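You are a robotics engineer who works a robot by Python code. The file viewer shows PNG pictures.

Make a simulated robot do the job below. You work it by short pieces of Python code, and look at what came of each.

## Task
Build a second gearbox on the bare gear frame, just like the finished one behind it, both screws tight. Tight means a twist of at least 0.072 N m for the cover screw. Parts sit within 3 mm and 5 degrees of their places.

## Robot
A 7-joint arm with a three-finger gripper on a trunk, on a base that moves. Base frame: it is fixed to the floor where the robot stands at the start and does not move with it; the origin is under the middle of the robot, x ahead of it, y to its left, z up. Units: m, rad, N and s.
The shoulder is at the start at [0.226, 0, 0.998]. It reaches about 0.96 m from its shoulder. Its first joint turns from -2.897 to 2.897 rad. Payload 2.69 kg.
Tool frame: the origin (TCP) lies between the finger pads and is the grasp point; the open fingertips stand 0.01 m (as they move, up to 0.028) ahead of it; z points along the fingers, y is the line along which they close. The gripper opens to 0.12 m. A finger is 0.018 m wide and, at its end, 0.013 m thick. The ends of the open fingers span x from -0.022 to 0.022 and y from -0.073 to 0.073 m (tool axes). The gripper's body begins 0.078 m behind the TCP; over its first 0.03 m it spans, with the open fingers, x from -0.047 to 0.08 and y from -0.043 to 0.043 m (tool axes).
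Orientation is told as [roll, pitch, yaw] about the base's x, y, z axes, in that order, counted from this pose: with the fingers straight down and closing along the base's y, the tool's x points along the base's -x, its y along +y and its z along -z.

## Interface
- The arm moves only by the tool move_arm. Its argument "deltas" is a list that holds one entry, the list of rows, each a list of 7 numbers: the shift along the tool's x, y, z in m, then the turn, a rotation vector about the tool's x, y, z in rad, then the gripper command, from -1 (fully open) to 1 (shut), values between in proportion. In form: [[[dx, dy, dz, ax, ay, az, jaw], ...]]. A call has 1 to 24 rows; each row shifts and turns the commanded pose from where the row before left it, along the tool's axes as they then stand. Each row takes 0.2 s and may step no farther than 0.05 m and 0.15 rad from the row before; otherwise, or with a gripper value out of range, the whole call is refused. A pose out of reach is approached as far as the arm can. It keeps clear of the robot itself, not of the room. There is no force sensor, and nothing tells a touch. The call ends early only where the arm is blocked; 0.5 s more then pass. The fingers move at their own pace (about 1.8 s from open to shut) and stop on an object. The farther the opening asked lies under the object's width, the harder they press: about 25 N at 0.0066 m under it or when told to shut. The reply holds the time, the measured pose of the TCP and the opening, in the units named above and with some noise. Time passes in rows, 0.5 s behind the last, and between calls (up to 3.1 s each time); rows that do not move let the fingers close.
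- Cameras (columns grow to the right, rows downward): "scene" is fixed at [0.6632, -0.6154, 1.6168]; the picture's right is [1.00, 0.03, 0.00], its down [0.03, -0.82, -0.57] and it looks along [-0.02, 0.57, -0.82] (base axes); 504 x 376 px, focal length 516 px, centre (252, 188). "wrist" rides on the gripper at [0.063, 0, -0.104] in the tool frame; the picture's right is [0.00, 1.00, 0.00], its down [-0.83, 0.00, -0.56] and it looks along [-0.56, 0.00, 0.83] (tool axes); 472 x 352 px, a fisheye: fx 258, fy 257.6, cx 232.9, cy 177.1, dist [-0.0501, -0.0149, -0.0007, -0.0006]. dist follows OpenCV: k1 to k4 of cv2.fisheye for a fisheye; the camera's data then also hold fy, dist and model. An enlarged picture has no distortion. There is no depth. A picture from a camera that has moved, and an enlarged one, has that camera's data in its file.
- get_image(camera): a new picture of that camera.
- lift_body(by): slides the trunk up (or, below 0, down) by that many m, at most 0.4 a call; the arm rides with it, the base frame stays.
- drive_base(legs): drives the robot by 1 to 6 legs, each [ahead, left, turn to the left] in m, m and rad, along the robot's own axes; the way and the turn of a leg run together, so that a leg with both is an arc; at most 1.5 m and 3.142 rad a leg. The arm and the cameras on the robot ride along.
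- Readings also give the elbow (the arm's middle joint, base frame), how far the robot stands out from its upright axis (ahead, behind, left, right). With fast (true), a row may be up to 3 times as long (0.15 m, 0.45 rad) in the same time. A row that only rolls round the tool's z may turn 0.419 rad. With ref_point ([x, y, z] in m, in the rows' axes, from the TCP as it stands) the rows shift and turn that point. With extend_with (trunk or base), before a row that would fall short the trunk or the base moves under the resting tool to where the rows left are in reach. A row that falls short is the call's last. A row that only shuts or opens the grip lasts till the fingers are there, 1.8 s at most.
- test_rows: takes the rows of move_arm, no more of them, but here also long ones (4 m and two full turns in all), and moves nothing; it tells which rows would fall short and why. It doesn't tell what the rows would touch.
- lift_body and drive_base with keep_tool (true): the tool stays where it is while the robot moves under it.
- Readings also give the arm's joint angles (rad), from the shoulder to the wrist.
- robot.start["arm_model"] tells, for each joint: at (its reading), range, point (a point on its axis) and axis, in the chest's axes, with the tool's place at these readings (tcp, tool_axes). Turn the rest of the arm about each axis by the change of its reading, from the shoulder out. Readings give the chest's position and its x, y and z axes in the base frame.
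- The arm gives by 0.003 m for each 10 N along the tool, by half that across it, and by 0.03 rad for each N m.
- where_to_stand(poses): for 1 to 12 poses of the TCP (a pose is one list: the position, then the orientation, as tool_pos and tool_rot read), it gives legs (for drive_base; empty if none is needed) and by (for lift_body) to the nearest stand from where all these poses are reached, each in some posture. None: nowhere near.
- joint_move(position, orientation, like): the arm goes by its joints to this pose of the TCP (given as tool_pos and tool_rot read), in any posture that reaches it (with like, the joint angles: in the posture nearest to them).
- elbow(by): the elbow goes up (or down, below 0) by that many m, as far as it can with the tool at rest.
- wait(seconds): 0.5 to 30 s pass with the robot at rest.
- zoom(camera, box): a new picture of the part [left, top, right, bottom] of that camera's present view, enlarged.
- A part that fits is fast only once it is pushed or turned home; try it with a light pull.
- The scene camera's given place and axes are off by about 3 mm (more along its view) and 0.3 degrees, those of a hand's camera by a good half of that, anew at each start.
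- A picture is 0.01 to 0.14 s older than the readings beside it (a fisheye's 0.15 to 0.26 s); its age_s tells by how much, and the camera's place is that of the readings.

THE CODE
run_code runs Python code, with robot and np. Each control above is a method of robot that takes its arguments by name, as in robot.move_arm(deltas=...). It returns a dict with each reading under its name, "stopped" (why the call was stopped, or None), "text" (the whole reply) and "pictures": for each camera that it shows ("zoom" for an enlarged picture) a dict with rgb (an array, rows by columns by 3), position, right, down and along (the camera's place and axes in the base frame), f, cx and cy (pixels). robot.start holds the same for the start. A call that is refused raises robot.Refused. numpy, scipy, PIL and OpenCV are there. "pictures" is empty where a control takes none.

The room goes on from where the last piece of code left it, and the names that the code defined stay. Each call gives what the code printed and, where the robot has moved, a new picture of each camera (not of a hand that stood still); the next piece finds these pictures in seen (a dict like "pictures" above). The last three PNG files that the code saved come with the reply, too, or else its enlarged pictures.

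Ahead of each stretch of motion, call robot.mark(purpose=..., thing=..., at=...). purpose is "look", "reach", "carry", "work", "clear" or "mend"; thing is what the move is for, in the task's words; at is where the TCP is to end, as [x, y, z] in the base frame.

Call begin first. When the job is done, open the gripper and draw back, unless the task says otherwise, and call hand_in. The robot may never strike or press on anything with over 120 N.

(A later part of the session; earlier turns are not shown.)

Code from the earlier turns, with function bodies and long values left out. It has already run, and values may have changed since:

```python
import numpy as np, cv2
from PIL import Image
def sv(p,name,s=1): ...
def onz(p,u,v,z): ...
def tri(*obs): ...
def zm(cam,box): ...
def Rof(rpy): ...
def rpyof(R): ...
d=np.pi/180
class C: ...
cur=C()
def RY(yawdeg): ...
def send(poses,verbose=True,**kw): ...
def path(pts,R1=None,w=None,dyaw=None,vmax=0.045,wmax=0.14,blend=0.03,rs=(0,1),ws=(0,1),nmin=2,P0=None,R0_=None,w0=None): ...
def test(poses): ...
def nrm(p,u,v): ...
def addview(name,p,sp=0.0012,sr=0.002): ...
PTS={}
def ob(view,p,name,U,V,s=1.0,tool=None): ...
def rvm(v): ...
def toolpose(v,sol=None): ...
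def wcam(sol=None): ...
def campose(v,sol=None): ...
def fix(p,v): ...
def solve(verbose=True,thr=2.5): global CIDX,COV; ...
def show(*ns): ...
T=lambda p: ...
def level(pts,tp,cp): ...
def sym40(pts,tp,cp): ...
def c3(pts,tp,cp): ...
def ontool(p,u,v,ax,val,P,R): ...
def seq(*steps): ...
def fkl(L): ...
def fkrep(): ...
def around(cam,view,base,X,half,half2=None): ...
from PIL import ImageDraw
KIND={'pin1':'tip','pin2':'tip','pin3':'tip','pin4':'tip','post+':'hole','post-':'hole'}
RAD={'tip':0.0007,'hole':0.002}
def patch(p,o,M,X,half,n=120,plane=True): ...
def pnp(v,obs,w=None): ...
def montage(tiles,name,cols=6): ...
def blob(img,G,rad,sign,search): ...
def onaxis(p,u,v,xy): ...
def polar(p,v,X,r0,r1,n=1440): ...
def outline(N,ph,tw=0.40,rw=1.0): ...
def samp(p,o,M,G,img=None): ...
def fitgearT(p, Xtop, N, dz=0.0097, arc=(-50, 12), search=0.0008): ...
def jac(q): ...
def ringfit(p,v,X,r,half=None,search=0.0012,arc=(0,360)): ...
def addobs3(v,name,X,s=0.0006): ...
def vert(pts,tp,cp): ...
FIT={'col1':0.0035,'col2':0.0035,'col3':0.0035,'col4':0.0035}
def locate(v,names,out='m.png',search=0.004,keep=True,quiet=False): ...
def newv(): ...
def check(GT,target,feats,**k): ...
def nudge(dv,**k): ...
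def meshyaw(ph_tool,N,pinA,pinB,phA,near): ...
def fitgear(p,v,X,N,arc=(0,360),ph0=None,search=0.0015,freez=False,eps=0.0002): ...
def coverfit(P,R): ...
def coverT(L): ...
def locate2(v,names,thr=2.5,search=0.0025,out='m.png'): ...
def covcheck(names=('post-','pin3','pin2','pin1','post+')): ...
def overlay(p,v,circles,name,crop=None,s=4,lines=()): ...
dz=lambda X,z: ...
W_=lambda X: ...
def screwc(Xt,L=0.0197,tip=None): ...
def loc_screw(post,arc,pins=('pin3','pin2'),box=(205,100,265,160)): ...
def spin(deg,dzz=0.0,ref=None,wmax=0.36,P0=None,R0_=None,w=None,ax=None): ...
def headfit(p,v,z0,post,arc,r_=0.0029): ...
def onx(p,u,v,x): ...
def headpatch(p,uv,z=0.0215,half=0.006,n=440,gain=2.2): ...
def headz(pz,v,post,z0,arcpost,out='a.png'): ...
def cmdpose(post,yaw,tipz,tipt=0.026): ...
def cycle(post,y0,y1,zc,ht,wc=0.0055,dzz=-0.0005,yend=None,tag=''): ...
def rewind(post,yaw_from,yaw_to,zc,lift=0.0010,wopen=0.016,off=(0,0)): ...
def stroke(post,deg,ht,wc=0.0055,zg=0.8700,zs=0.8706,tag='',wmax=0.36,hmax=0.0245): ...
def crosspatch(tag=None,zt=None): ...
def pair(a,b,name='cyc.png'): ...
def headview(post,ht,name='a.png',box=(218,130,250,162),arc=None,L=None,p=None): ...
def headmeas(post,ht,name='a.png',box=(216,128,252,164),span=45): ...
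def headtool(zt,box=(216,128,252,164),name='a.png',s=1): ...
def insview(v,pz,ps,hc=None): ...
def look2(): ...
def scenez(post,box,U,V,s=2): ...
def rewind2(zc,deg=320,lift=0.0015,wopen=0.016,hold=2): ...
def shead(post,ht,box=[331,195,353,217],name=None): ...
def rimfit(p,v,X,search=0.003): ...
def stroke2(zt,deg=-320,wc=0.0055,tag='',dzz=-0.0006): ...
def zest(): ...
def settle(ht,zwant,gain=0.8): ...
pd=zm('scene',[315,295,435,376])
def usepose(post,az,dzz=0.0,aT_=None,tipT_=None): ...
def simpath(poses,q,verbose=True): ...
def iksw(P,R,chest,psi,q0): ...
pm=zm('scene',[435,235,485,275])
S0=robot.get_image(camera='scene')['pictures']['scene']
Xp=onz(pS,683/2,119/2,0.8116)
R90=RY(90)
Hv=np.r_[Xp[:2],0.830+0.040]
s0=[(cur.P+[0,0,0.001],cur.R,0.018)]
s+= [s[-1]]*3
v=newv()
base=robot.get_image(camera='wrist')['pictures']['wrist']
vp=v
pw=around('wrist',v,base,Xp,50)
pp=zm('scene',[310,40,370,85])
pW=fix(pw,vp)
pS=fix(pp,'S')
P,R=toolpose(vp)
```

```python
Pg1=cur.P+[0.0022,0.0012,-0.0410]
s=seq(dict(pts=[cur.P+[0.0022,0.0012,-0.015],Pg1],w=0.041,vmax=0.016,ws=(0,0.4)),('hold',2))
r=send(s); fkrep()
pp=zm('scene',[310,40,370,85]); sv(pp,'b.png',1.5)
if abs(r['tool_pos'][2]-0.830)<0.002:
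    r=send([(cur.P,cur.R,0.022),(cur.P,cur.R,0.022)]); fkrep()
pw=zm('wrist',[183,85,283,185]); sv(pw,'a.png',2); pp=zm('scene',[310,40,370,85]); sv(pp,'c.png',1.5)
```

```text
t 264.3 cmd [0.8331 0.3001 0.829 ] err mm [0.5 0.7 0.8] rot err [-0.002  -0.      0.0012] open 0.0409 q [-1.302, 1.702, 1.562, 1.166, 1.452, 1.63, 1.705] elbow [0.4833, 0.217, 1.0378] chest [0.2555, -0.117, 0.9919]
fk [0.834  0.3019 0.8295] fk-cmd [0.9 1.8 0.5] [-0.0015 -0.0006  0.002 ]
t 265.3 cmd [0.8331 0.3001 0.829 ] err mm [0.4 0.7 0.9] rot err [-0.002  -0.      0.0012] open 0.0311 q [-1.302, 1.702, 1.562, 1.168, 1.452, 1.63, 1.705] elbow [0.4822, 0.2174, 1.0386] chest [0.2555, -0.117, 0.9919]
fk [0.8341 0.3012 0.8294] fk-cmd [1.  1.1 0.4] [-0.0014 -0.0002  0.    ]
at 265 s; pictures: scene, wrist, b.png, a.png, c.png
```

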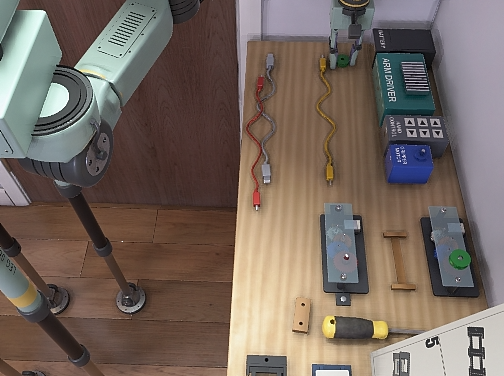

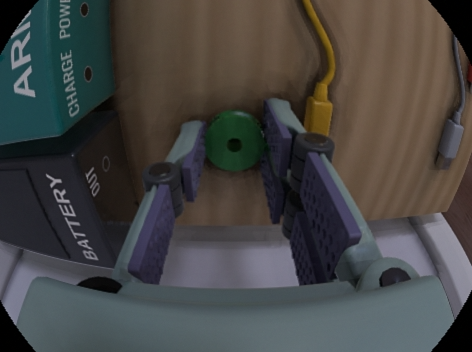

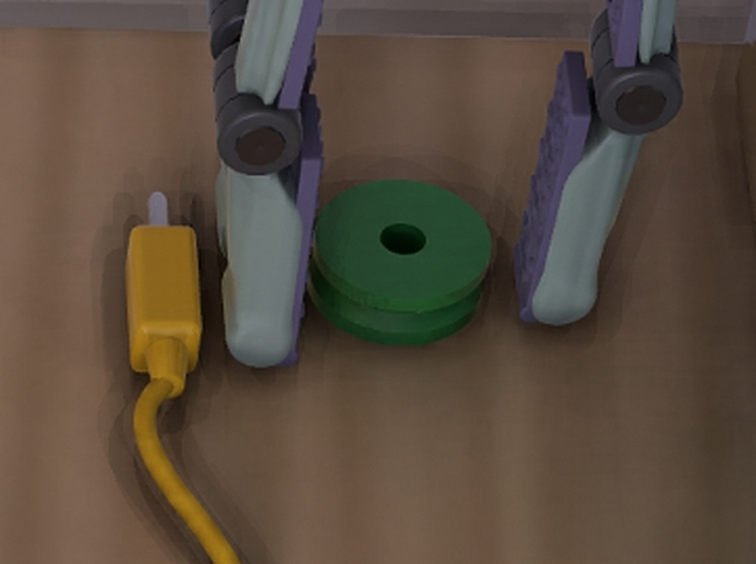

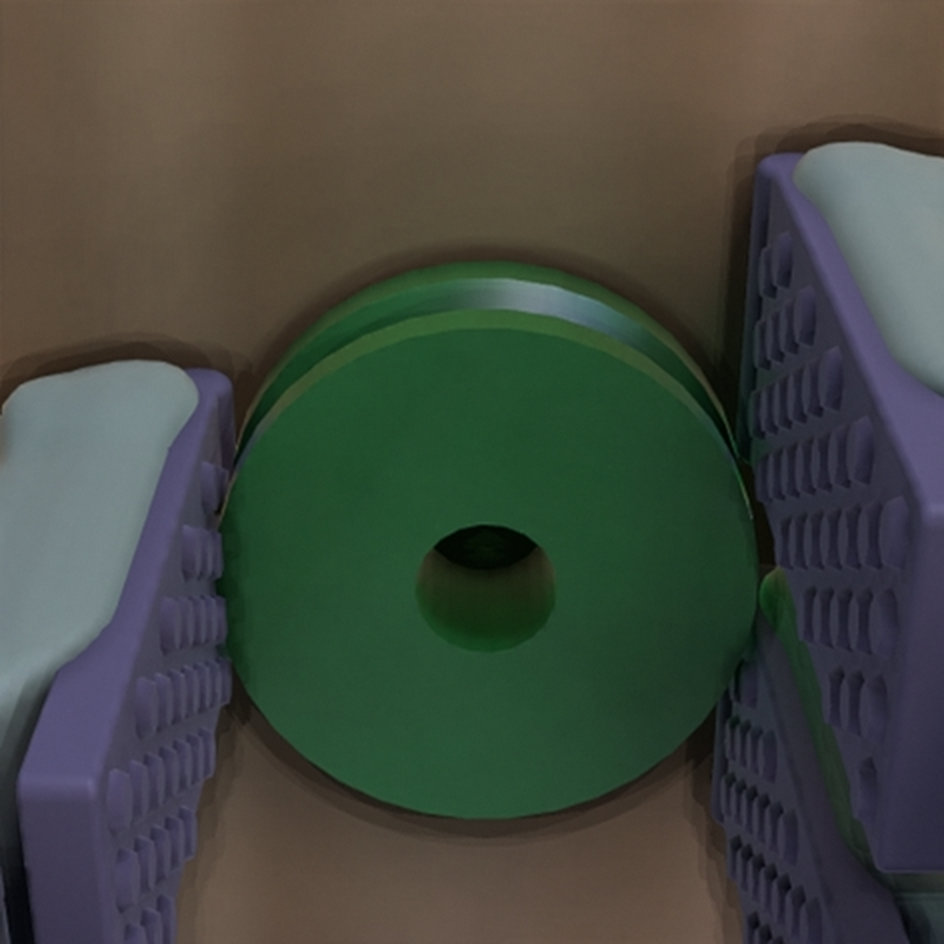

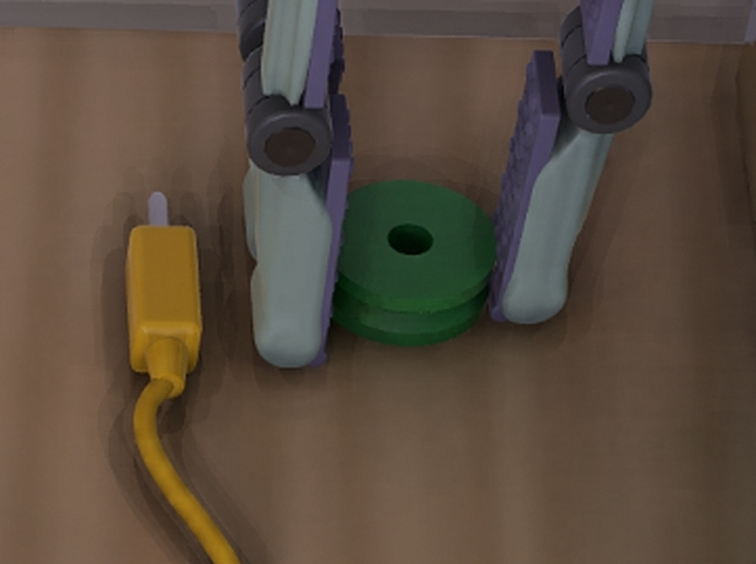

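```python
pT=fix(pw,'T')
for zt in (0.017,0.018,0.019):
    X=onz(pT,485.5/2,588/2,zt); c,sc,t=ringfit(pw,'T',X,0.016,search=0.0006); b,sb,t2=ringfit(pw,'T',X,0.00415,search=0.0006); print(zt,X*1e3,c*1e3,round(sc,2),b*1e3,round(sb,2))
psf=zm('scene',[305,195,385,305]); sv(psf,'a.png',2.5)
psh=zm('scene',[330,243,362,288]); sv(psh,'b.png',2.5)
overlay(psh,'S',[(np.r_[PTS['pin4'][:2],0.854],0.004,'red'),(np.r_[PTS['pin4'][:2],0.854],0.003,'red'),(np.r_[PTS['pin4'][:2],0.8443],0.004,'yellow'),(np.r_[PTS['post-'][:2],0.8481],0.0035,'cyan')],'c.png',s=3)
```

```text
0.017 [ 0.1733 -0.1533 17.    ] [ 0.0423 -0.0252 17.    ] 0.69 [ 0.0817 -0.1071 17.    ] 0.81
0.018 [-0.3335 -0.1448 18.    ] [-0.4375 -0.0862 18.    ] 0.76 [-0.4513 -0.0976 18.    ] 0.81
0.019 [-0.8403 -0.1363 19.    ] [-0.9638 -0.0366 19.    ] 0.54 [-0.9894 -0.0989 19.    ] 0.8
at 265 s; pictures: a.png, b.png, c.png
```

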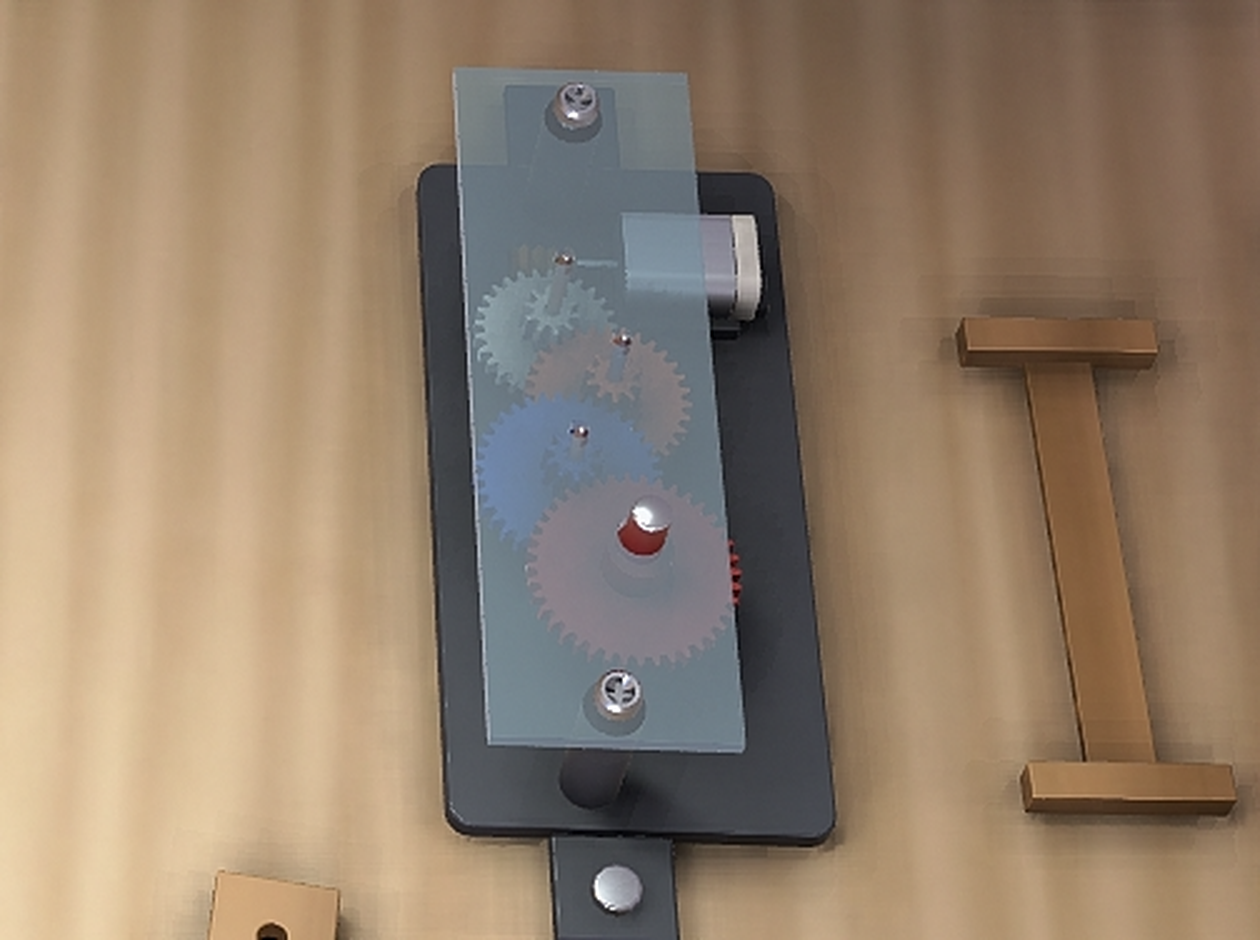

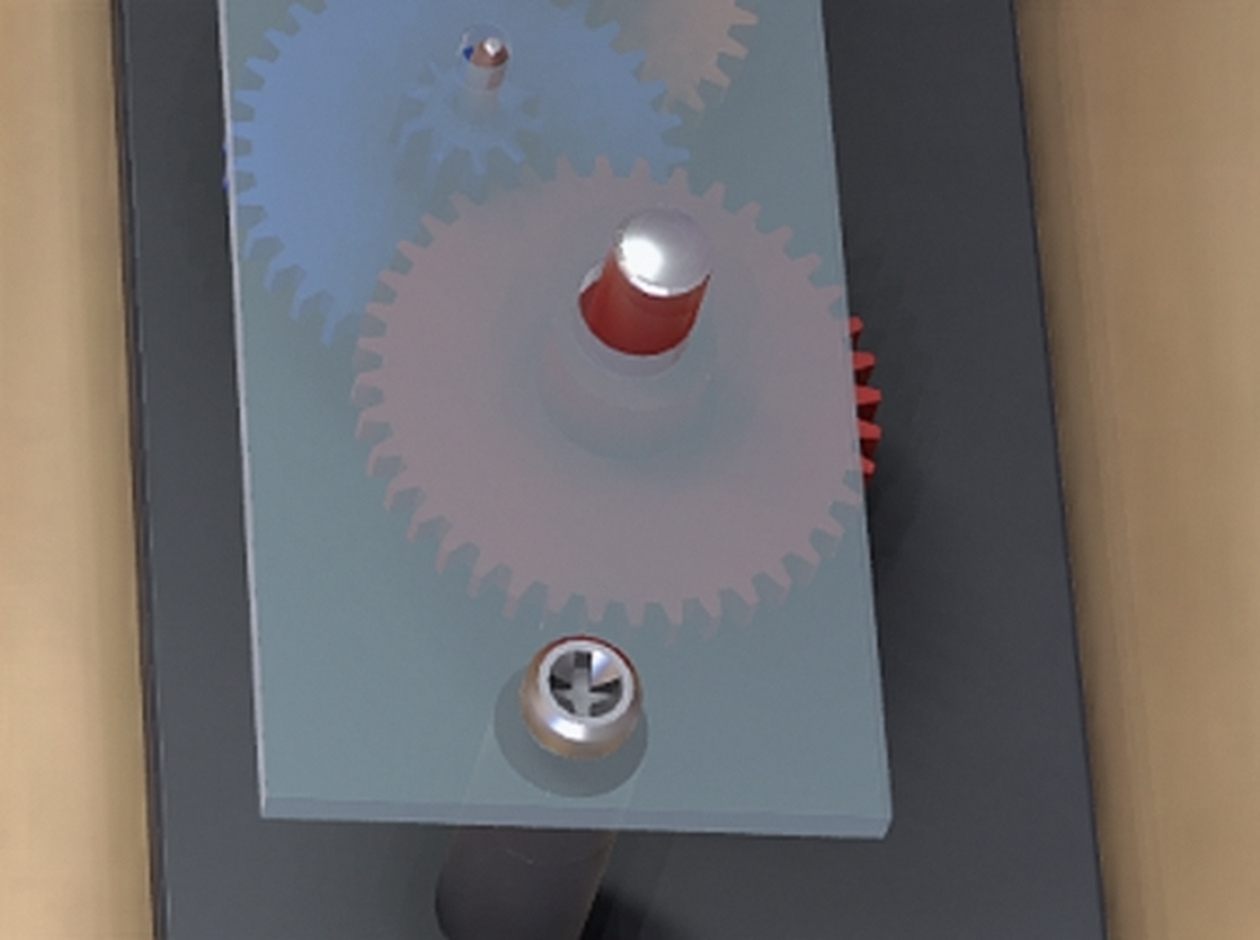

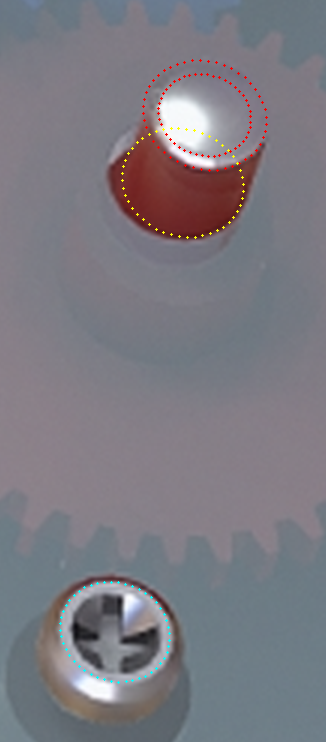

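```python
GP=np.array([-0.0003,-0.0001,0.0177]); SH=np.r_[PTS['pin4'][:2],0.854]; PTS['head-']=np.r_[PTS['post-'][:2],0.8481]; PTS['head+']=np.r_[PTS['post+'][:2],0.8482]
R110=RY(110); Ph=SH+[0,0,0.0155]-R110@GP-np.array([-0.001,0.0005,0.0008])
robot.mark(purpose='carry',thing='green pulley',at=[0.8016,-0.22,0.8745])
s=seq(dict(pts=[cur.P+[-0.002,-0.005,0.075],[0.805,-0.17,0.912],Ph+[0,0,0.018],Ph],R1=R110,vmax=0.046,blend=0.04,rs=(0.1,0.8)),('hold',3))
test(s); r=send(s); fkrep()
pw=zm('wrist',[183,65,283,165]); sv(pw,'a.png',2); ps=zm('scene',[322,228,372,288]); sv(ps,'b.png',2.5)
```

```text
18 every row is in reach
t 269.0 cmd [ 0.8026 -0.2207  0.8864] err mm [-0.6  0.3  0.5] rot err [0.0015 0.0016 0.0021] open 0.0311 q [-0.766, 1.915, 1.484, 1.897, 1.215, 1.543, 0.082] elbow [0.6232, 0.0937, 1.1215] chest [0.2554, -0.1177, 0.9966]
fk [ 0.8032 -0.2196  0.8866] fk-cmd [0.5 1.1 0.2] [0.0017 0.0037 0.0036]
at 269 s; pictures: scene, wrist, a.png, b.png
```

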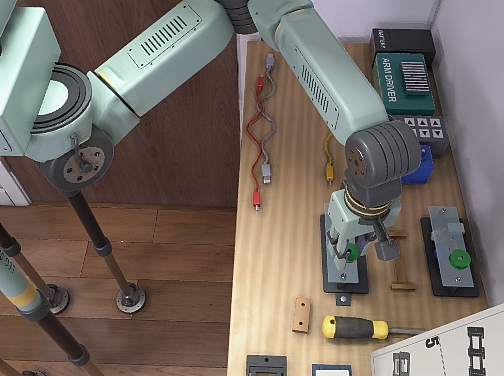

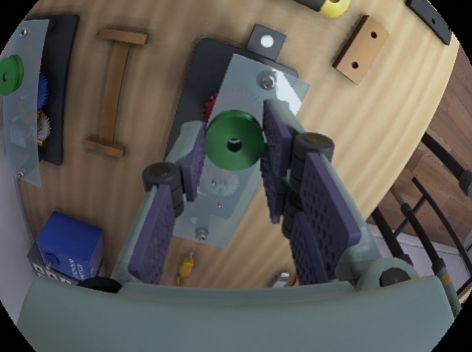

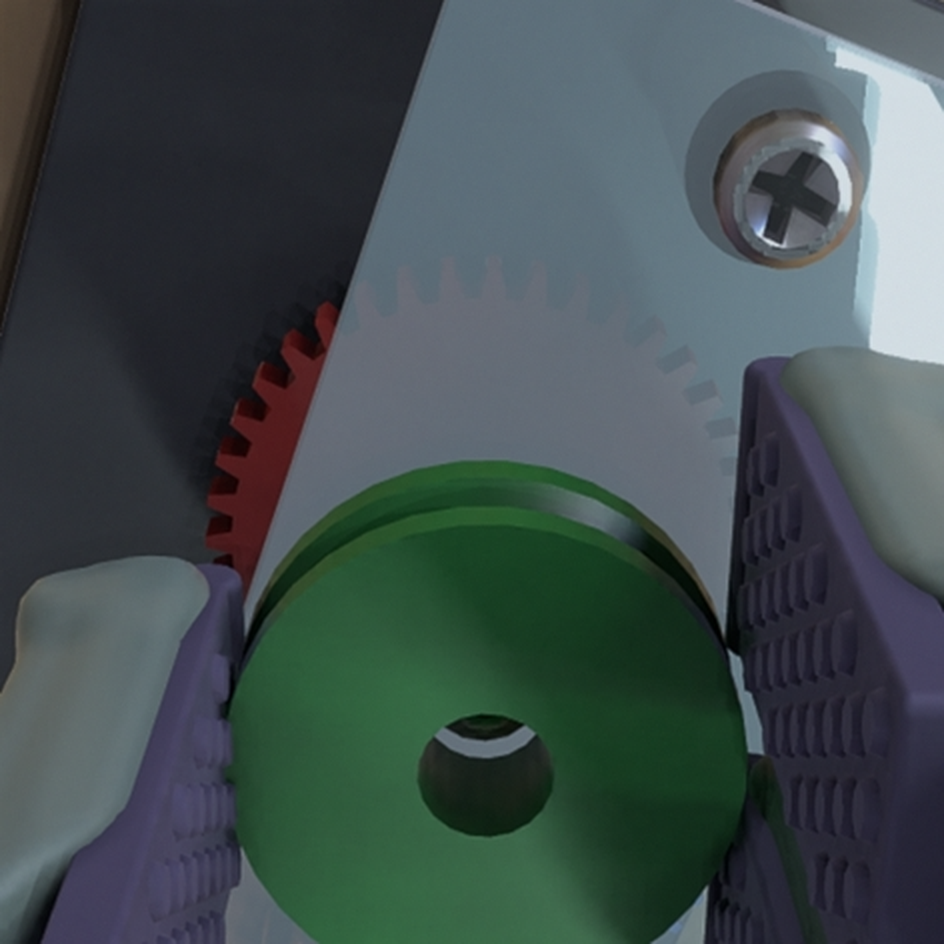

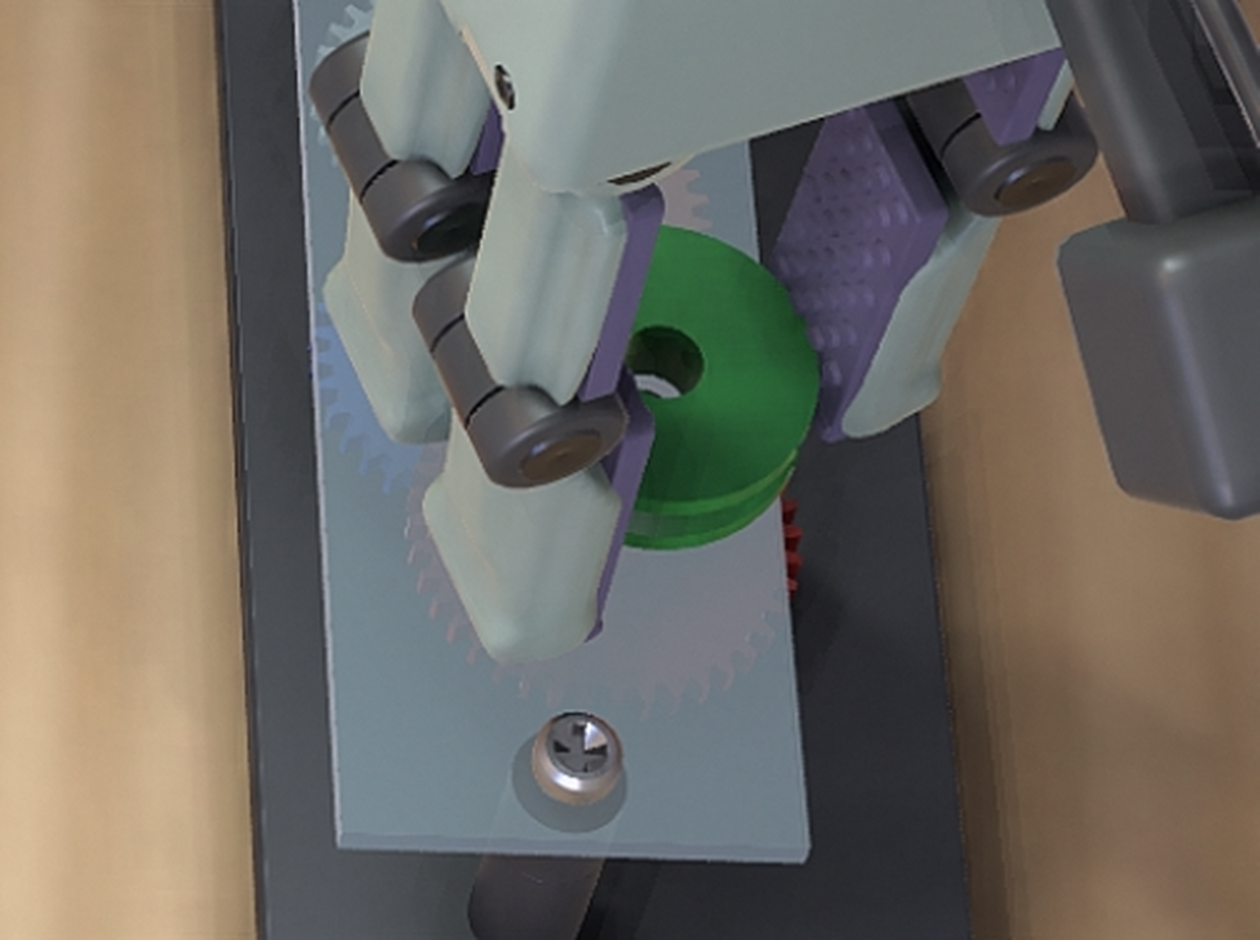

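```python
def loc_pulley():
    v=newv(); base=robot.get_image(camera='wrist')['pictures']['wrist']; addview(v,base)
    pics={n:around('wrist',v,base,PTS[n],30) for n in ('pin2','pin1','post-','head+')}
    for it in range(2):
        obs=[];tiles=[]
        for n,p in pics.items():
            o,M=campose(v)
            if n[:3]=='pin':
                img,G=patch(p,o,M,PTS[n],0.007,160); X,sc,(j,i)=blob(img,G,0.0007,1,0.003 if it==0 else 0.0012); t=Image.fromarray(img); D=ImageDraw.Draw(t); D.line([j-4,i,j+4,i],'red'); D.line([j,i-4,j,i+4],'red')
            elif n=='post-': X,sc,t=ringfit(p,v,PTS[n],0.006,arc=(-150,60),search=0.002)
            else: continue
            tiles.append(t); dd=M.T@(X-o); obs.append(dict(view=v,name=n,d=dd/np.linalg.norm(dd),s=0.0006,tool=None))
        er=pnp(v,obs)
    montage(tiles,'m.png'); P,R=toolpose(v); B=P+R@GP; print(v,er.round(1),P,rpyof(R),'bore top',B,'off',((B-SH)*1e3).round(2))
    ps=zm('scene',[322,228,372,288]); c,sc,t=ringfit(ps,'S',B,0.016,arc=(-90,90),search=0.002); print('scene: top ring at that height',((c-SH)*1e3).round(2),round(sc,2))
    overlay(ps,'S',[(B,0.016,'red'),(B,0.00415,'red'),(dz(B,0.0116),0.016,'yellow'),(SH,0.004,'cyan')],'b.png',s=3)
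    return B
B=loc_pulley()
```

```text
v81 [0.3 0.1 0.2] [ 0.8022 -0.2207  0.8866] [ 0.0026 -0.0018  1.9258] bore top [ 0.8022 -0.2203  0.8689] off [ 0.53 -0.42 14.95]
scene: top ring at that height [ 0.49 -0.52 14.95] 0.65
at 269 s; pictures: m.png, b.png
```

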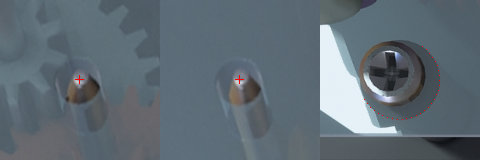

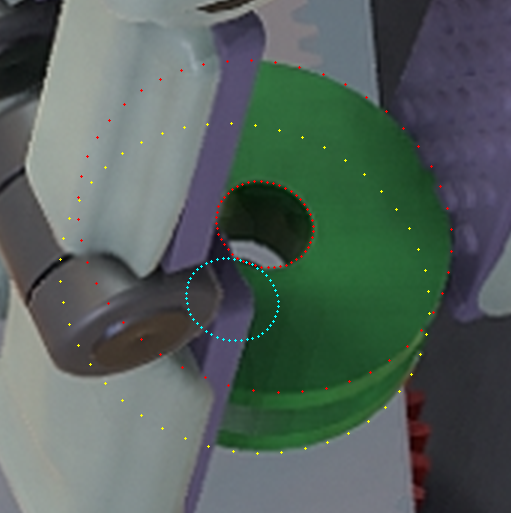

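```python
r=send(seq(dict(pts=[cur.P+[-0.0005,0.0004,-0.002],cur.P+[-0.0005,0.0004,-0.0065]],nmin=4),('hold',3))); fkrep()
B=loc_pulley(); pw=zm('wrist',[193,105,273,185]); sv(pw,'a.png',1.5)
```

```text
t 270.5 cmd [ 0.8021 -0.2203  0.8799] err mm [-0.7  0.   2.3] rot err [ 0.0022 -0.0003  0.0021] open 0.0308 q [-0.763, 1.911, 1.491, 1.902, 1.223, 1.536, 0.08] elbow [0.6243, 0.093, 1.1182] chest [0.2551, -0.1177, 0.9967]
fk [ 0.8028 -0.2208  0.8829] fk-cmd [ 0.6 -0.5  3. ] [0.0021 0.0013 0.0001]
v82 [0.2 0.1 0.2] [ 0.8021 -0.2209  0.8829] [ 0.0024 -0.0032  1.9246] bore top [ 0.802  -0.2205  0.8652] off [ 0.38 -0.64 11.25]
scene: top ring at that height [ 0.3  -0.97 11.25] 0.66
at 271 s; pictures: scene, wrist, m.png, b.png, a.png
```

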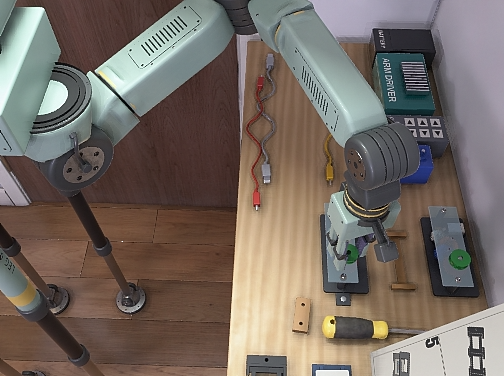

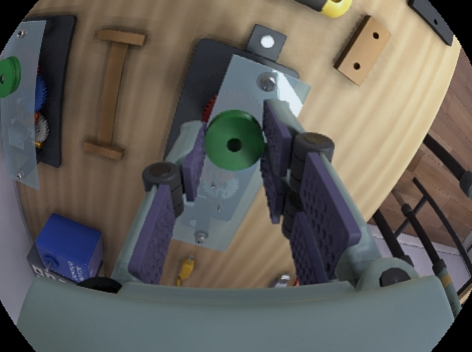

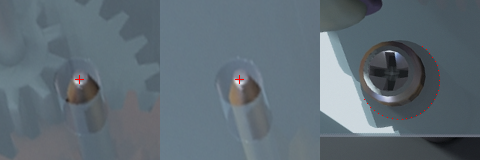

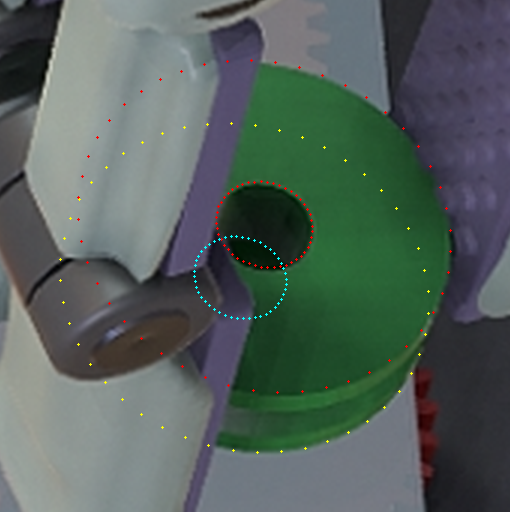

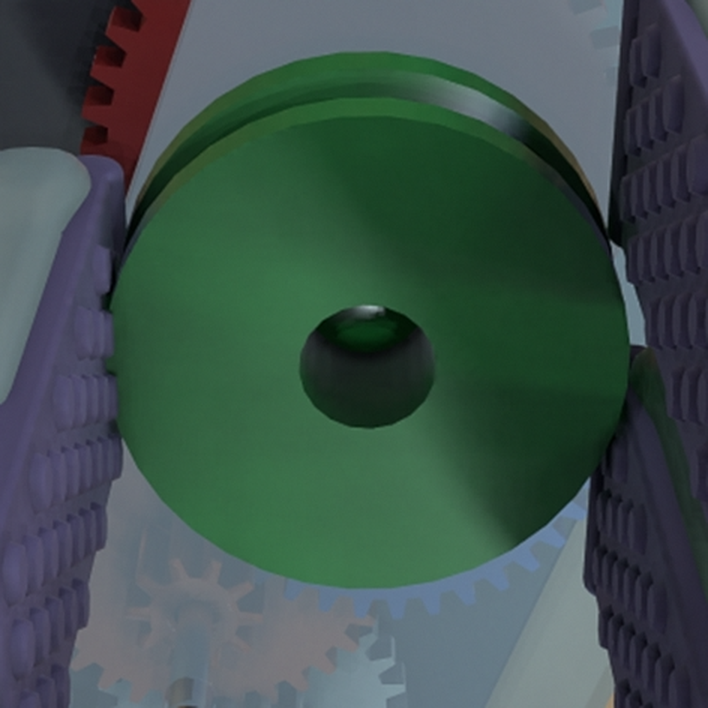

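```python
r=send(seq(dict(pts=[cur.P+[-0.0004,0.0008,0.0032]],nmin=2),('hold',4))); fkrep()
B=loc_pulley()
```

```text
t 271.8 cmd [ 0.8017 -0.2195  0.8831] err mm [ 1.1 -0.4  0.7] rot err [0.0015 0.0016 0.0021] open 0.0308 q [-0.766, 1.911, 1.487, 1.902, 1.22, 1.538, 0.082] elbow [0.623, 0.0977, 1.1218] chest [0.2554, -0.1177, 0.9966]
fk [ 0.8026 -0.2203  0.8839] fk-cmd [ 0.9 -0.8  0.8] [ 0.      0.0027 -0.0002]
v83 [0.3 0.2 0. ] [ 0.8018 -0.2201  0.8837] [ 0.0019 -0.0031  1.925 ] bore top [ 0.8017 -0.2197  0.866 ] off [ 0.08  0.17 12.04]
scene: top ring at that height [ 0.21 -0.16 12.04] 0.59
at 272 s; pictures: scene, wrist, m.png, b.png
```

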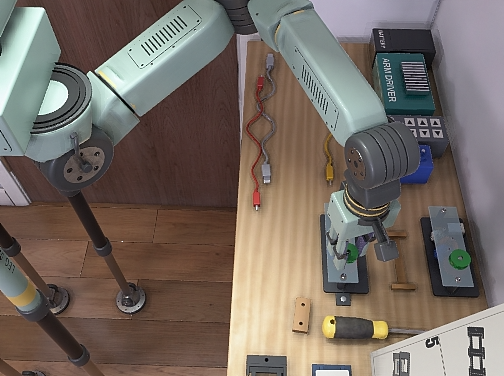

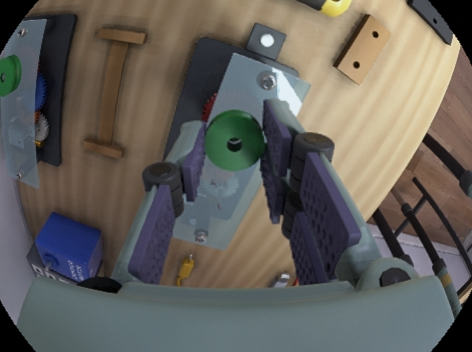

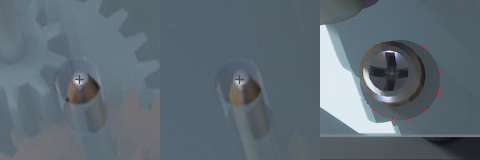

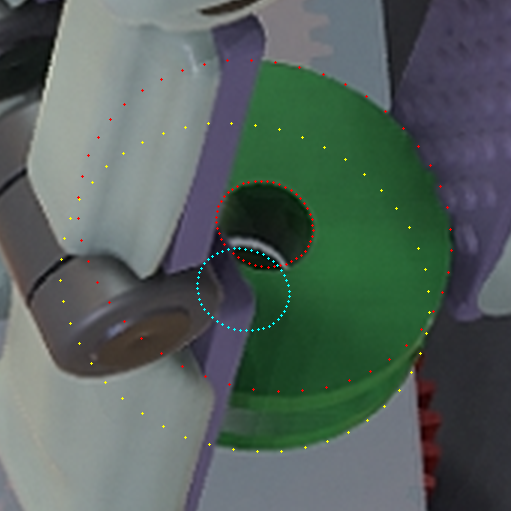

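```python
r=send(seq(dict(pts=[cur.P+[-0.0001,0.0002,-0.006]],nmin=4),('hold',3))); fkrep()
B=loc_pulley(); pw=zm('wrist',[193,105,273,185]); sv(pw,'a.png',1.5)
```

```text
t 273.3 cmd [ 0.8016 -0.2193  0.8771] err mm [0.4 0.1 0.2] rot err [0.0015 0.0016 0.0021] open 0.0308 q [-0.766, 1.892, 1.491, 1.909, 1.241, 1.539, 0.073] elbow [0.6221, 0.0926, 1.1157] chest [0.2554, -0.1162, 0.998]
fk [ 0.8029 -0.2179  0.8783] fk-cmd [1.3 1.5 1.2] [0.0011 0.0015 0.0028]
v84 [0.3 0.2 0.2] [ 0.8013 -0.22    0.8778] [ 0.0019 -0.0023  1.9249] bore top [ 0.8012 -0.2197  0.8601] off [-0.39  0.21  6.09]
scene: top ring at that height [-0.22 -0.14  6.09] 0.59
at 273 s; pictures: scene, wrist, m.png, b.png, a.png
```

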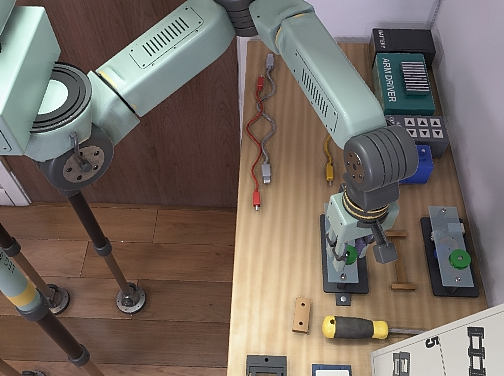

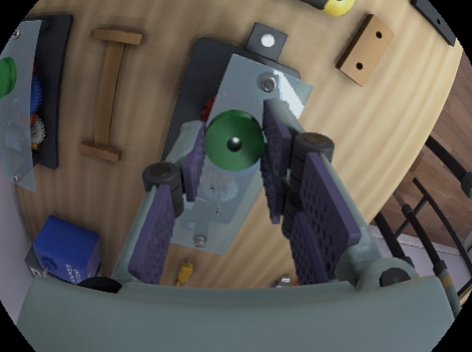

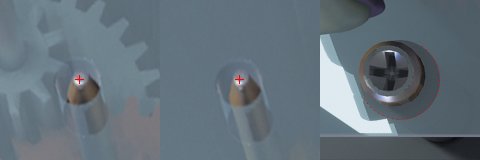

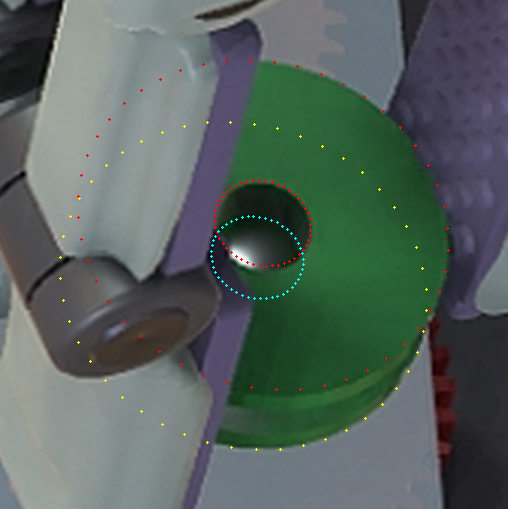

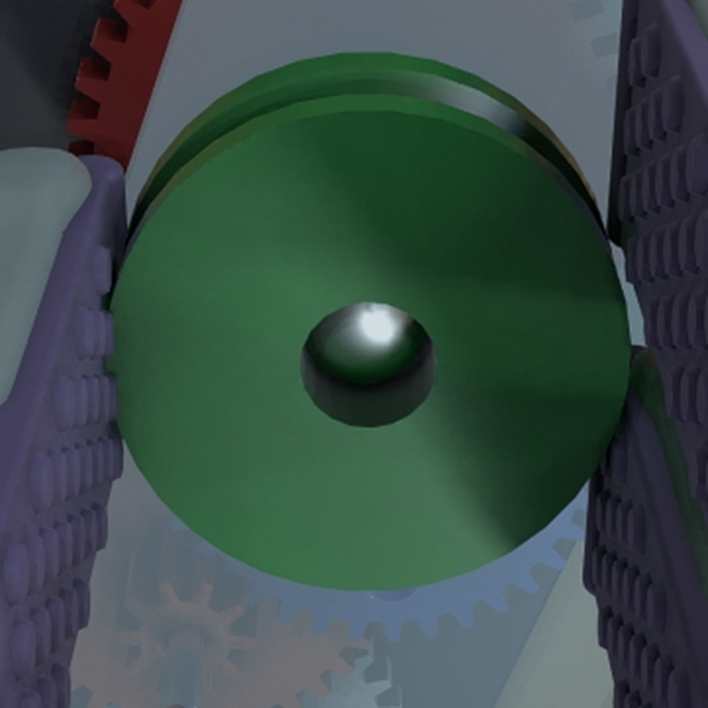

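```python
robot.mark(purpose='work',thing='green pulley',at=[0.8016,-0.22,0.8738])
r=send(seq(dict(pts=[cur.P+[0.0001,0,-0.0085]],nmin=5),('hold',3))); fkrep()
B=loc_pulley(); pw=zm('wrist',[193,105,273,185]); sv(pw,'a.png',1.5)
```

```text
t 275.0 cmd [ 0.8017 -0.2193  0.8686] err mm [ 0.6 -0.7  5.6] rot err [-0.0032 -0.0001  0.0031] open 0.0308 q [-0.764, 1.885, 1.499, 1.915, 1.251, 1.531, 0.07] elbow [0.6223, 0.0945, 1.1113] chest [0.2546, -0.1171, 0.9973]
fk [ 0.8019 -0.2199  0.8727] fk-cmd [ 0.2 -0.5  4.1] [ 0.0001 -0.0004  0.0002]
v85 [0.2 0.3 0. ] [ 0.8017 -0.2204  0.8735] [-0.0021  0.0008  1.9258] bore top [ 0.8017 -0.2201  0.8558] off [ 0.12 -0.17  1.8 ]
scene: top ring at that height [ 0.16 -0.21  1.8 ] 0.62
at 275 s; pictures: scene, wrist, m.png, b.png, a.png
```

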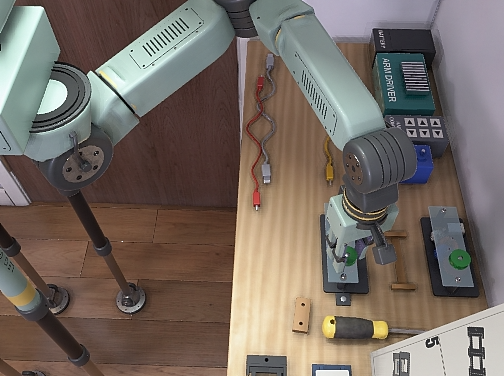

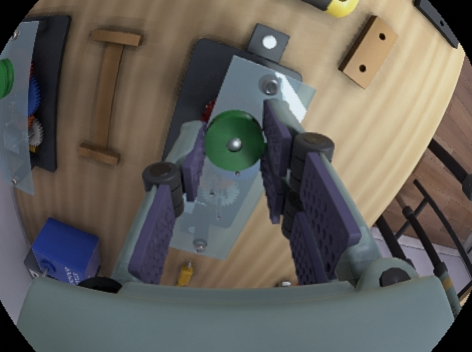

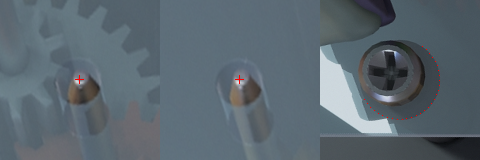

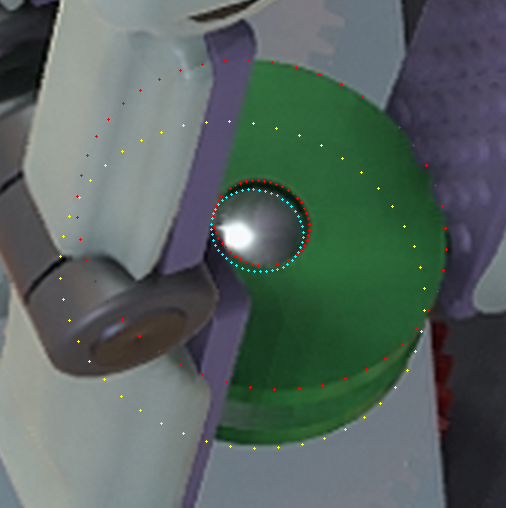

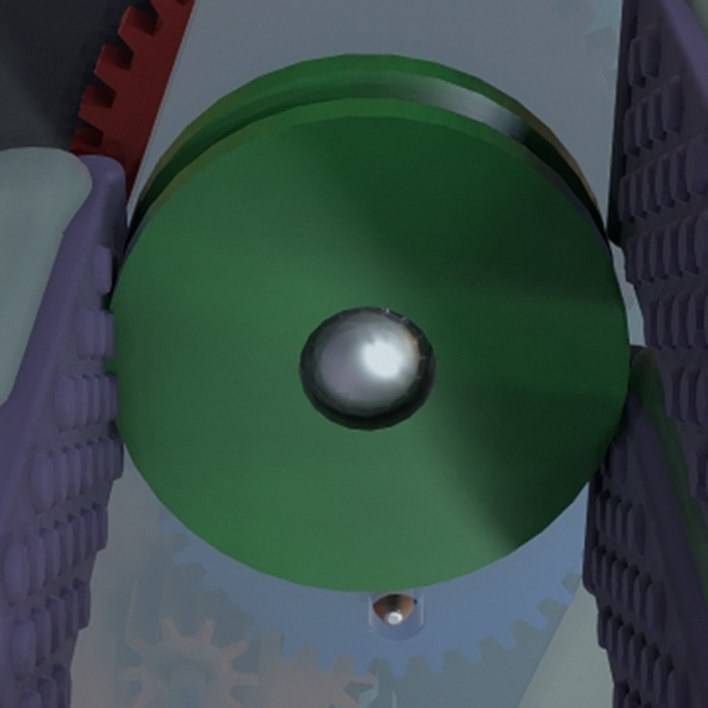

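```python
r=send(seq(dict(pts=[np.r_[cur.P[:2],0.8748]],nmin=3),('hold',3))); fkrep()
B=loc_pulley(); pw=zm('wrist',[193,105,273,185]); sv(pw,'a.png',1.5)
```

```text
t 276.3 cmd [ 0.8017 -0.2193  0.8748] err mm [ 0.3 -0.6 -0.7] rot err [0.0021 0.0029 0.0021] open 0.0308 q [-0.763, 1.888, 1.497, 1.911, 1.246, 1.536, 0.072] elbow [0.6222, 0.0953, 1.112] chest [0.2547, -0.1179, 0.9973]
fk [ 0.802  -0.2203  0.8742] fk-cmd [ 0.2 -1.  -0.6] [0.0022 0.0028 0.0006]
v86 [0.4 0.3 0.2] [ 0.8018 -0.2206  0.8743] [ 0.0006 -0.0041  1.9251] bore top [ 0.8017 -0.2202  0.8566] off [ 0.12 -0.35  2.6 ]
scene: top ring at that height [ 0.27 -0.4   2.6 ] 0.6
at 276 s; pictures: scene, wrist, m.png, b.png, a.png
```

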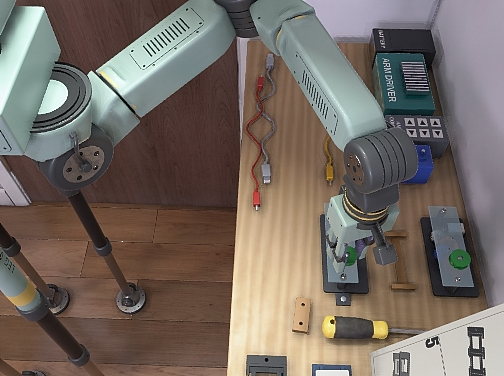

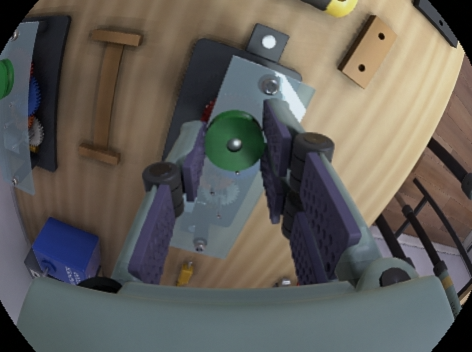

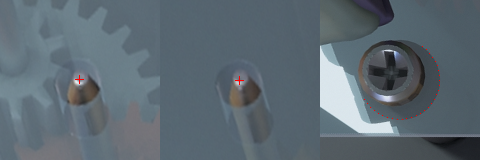

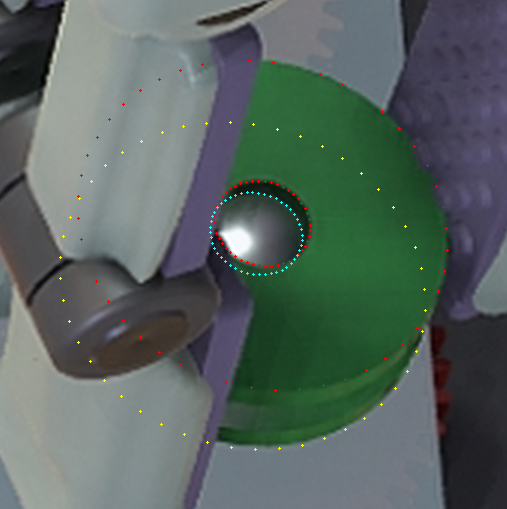

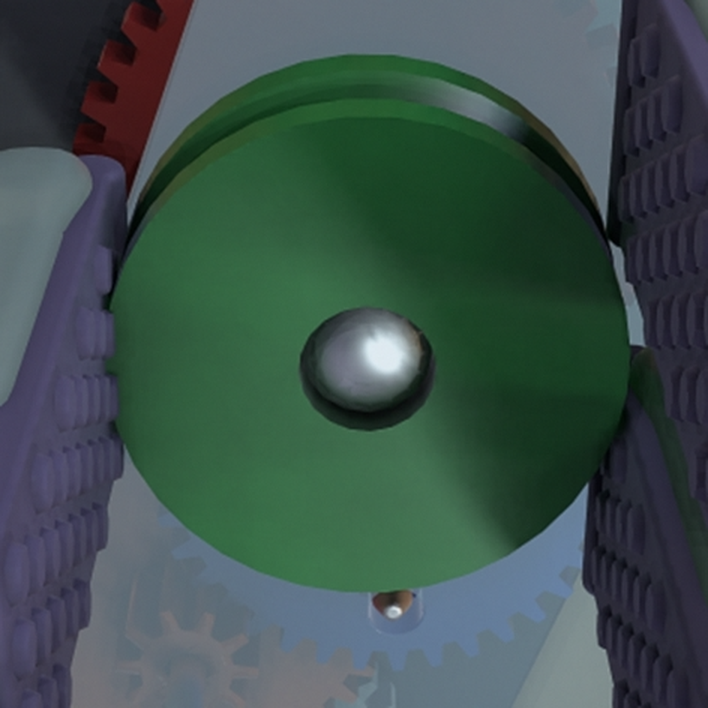

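```python
r=send(seq(dict(pts=[np.r_[cur.P[:2],0.8770]],nmin=2),('hold',3))); fkrep()
B=loc_pulley(); pw=zm('wrist',[193,105,273,185]); sv(pw,'a.png',1.5)
```

```text
t 277.4 cmd [ 0.8017 -0.2193  0.877 ] err mm [ 1.6 -0.7 -2.8] rot err [-0.0004  0.0041  0.0021] open 0.0308 q [-0.764, 1.888, 1.496, 1.911, 1.244, 1.536, 0.072] elbow [0.625, 0.0946, 1.1124] chest [0.255, -0.118, 0.9972]
fk [ 0.8019 -0.2203  0.8742] fk-cmd [ 0.2 -1.  -2.8] [0.0009 0.0044 0.0014]
v87 [0.4 0.3 0.3] [ 0.8019 -0.2205  0.875 ] [ 0.0034 -0.0034  1.9249] bore top [ 0.8018 -0.2202  0.8573] off [ 0.16 -0.26  3.29]
scene: top ring at that height [ 0.22 -0.35  3.29] 0.62
at 277 s; pictures: scene, wrist, m.png, b.png, a.png
```

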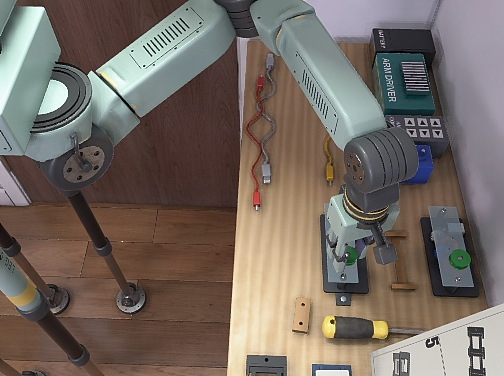

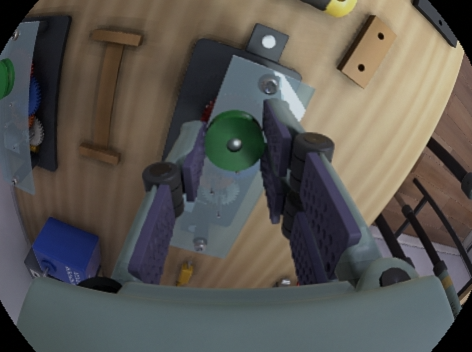

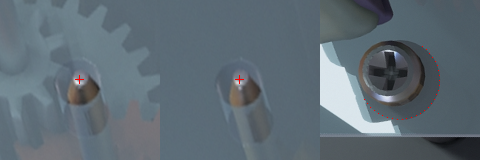

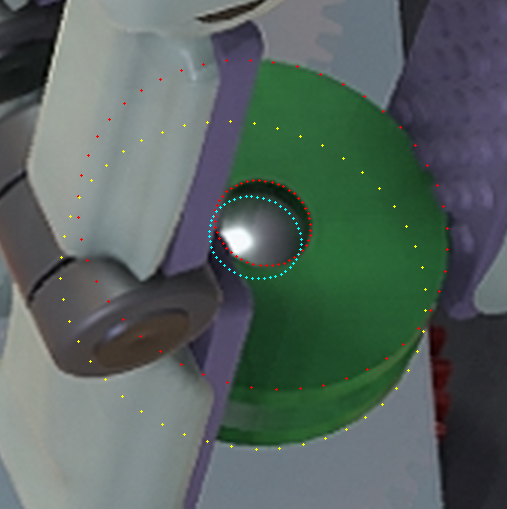

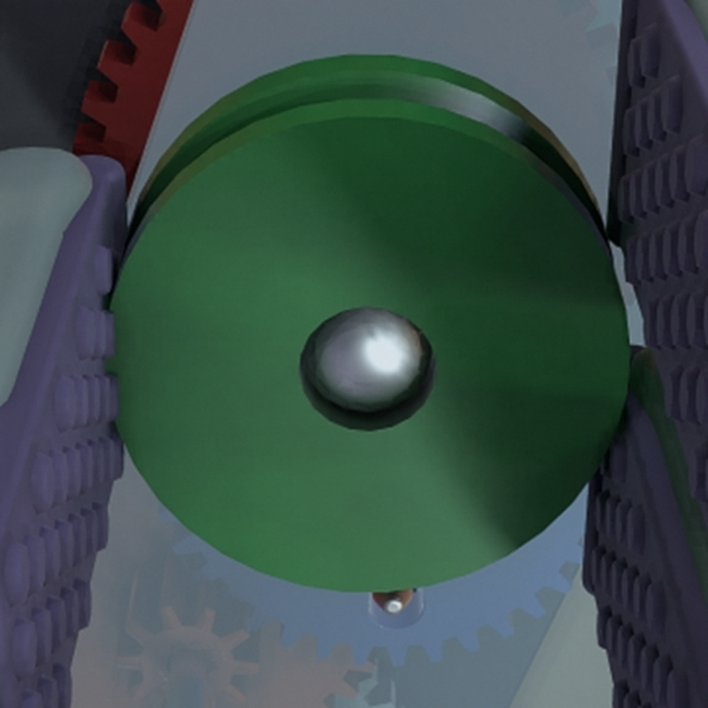

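```python
print('board corner',onz(fix(pd,'S'),465/2,555/2,0.8004))
robot.mark(purpose='clear',thing='green pulley',at=[0.80,-0.225,0.905])
Pn=np.r_[cur.P[:2],0.8718]
r=send([(Pn+[0,0,0.002],cur.R,cur.w),(Pn,cur.R,cur.w),(Pn,cur.R,0.044)],verbose=False)
Rg=Rof([0,-15*d,-0.8*d]); Pg=np.array([0.802,-0.3294,0.8355]); Hg=Pg-Rg[:,2]*0.040
robot.mark(purpose='reach',thing='screwdriver',at=Pg.tolist())
s=seq(dict(pts=[cur.P+[0,0,0.035],[0.785,-0.32,0.915],Hg],R1=Rg,w=0.047,vmax=0.04,wmax=0.14,blend=0.02,rs=(0.12,0.92)),('hold',3))
test(s); r=send(s); fkrep()
v=newv(); base=robot.get_image(camera='wrist')['pictures']['wrist']; addview(v,base); vd=v
pw=zm('wrist',[160,60,310,210]); sv(pw,'a.png',2); pw2=zm('wrist',[195,175,275,255]); sv(pw2,'b.png',2)
```

```text
board corner [ 0.8355 -0.362   0.8004]
22 every row is in reach
t 282.8 cmd [ 0.7916 -0.3293  0.8741] err mm [-0.5 -0.3 -0.3] rot err [ 0.0009 -0.0012 -0.0038] open 0.0464 q [-0.525, 1.829, 1.452, 2.019, 1.548, 1.543, 1.649] elbow [0.6704, 0.029, 1.0931] chest [0.2547, -0.1179, 0.9973]
fk [ 0.7906 -0.3303  0.8731] fk-cmd [-1. -1. -1.] [ 0.0007  0.0003 -0.0019]
at 283 s; pictures: scene, wrist, a.png, b.png
```

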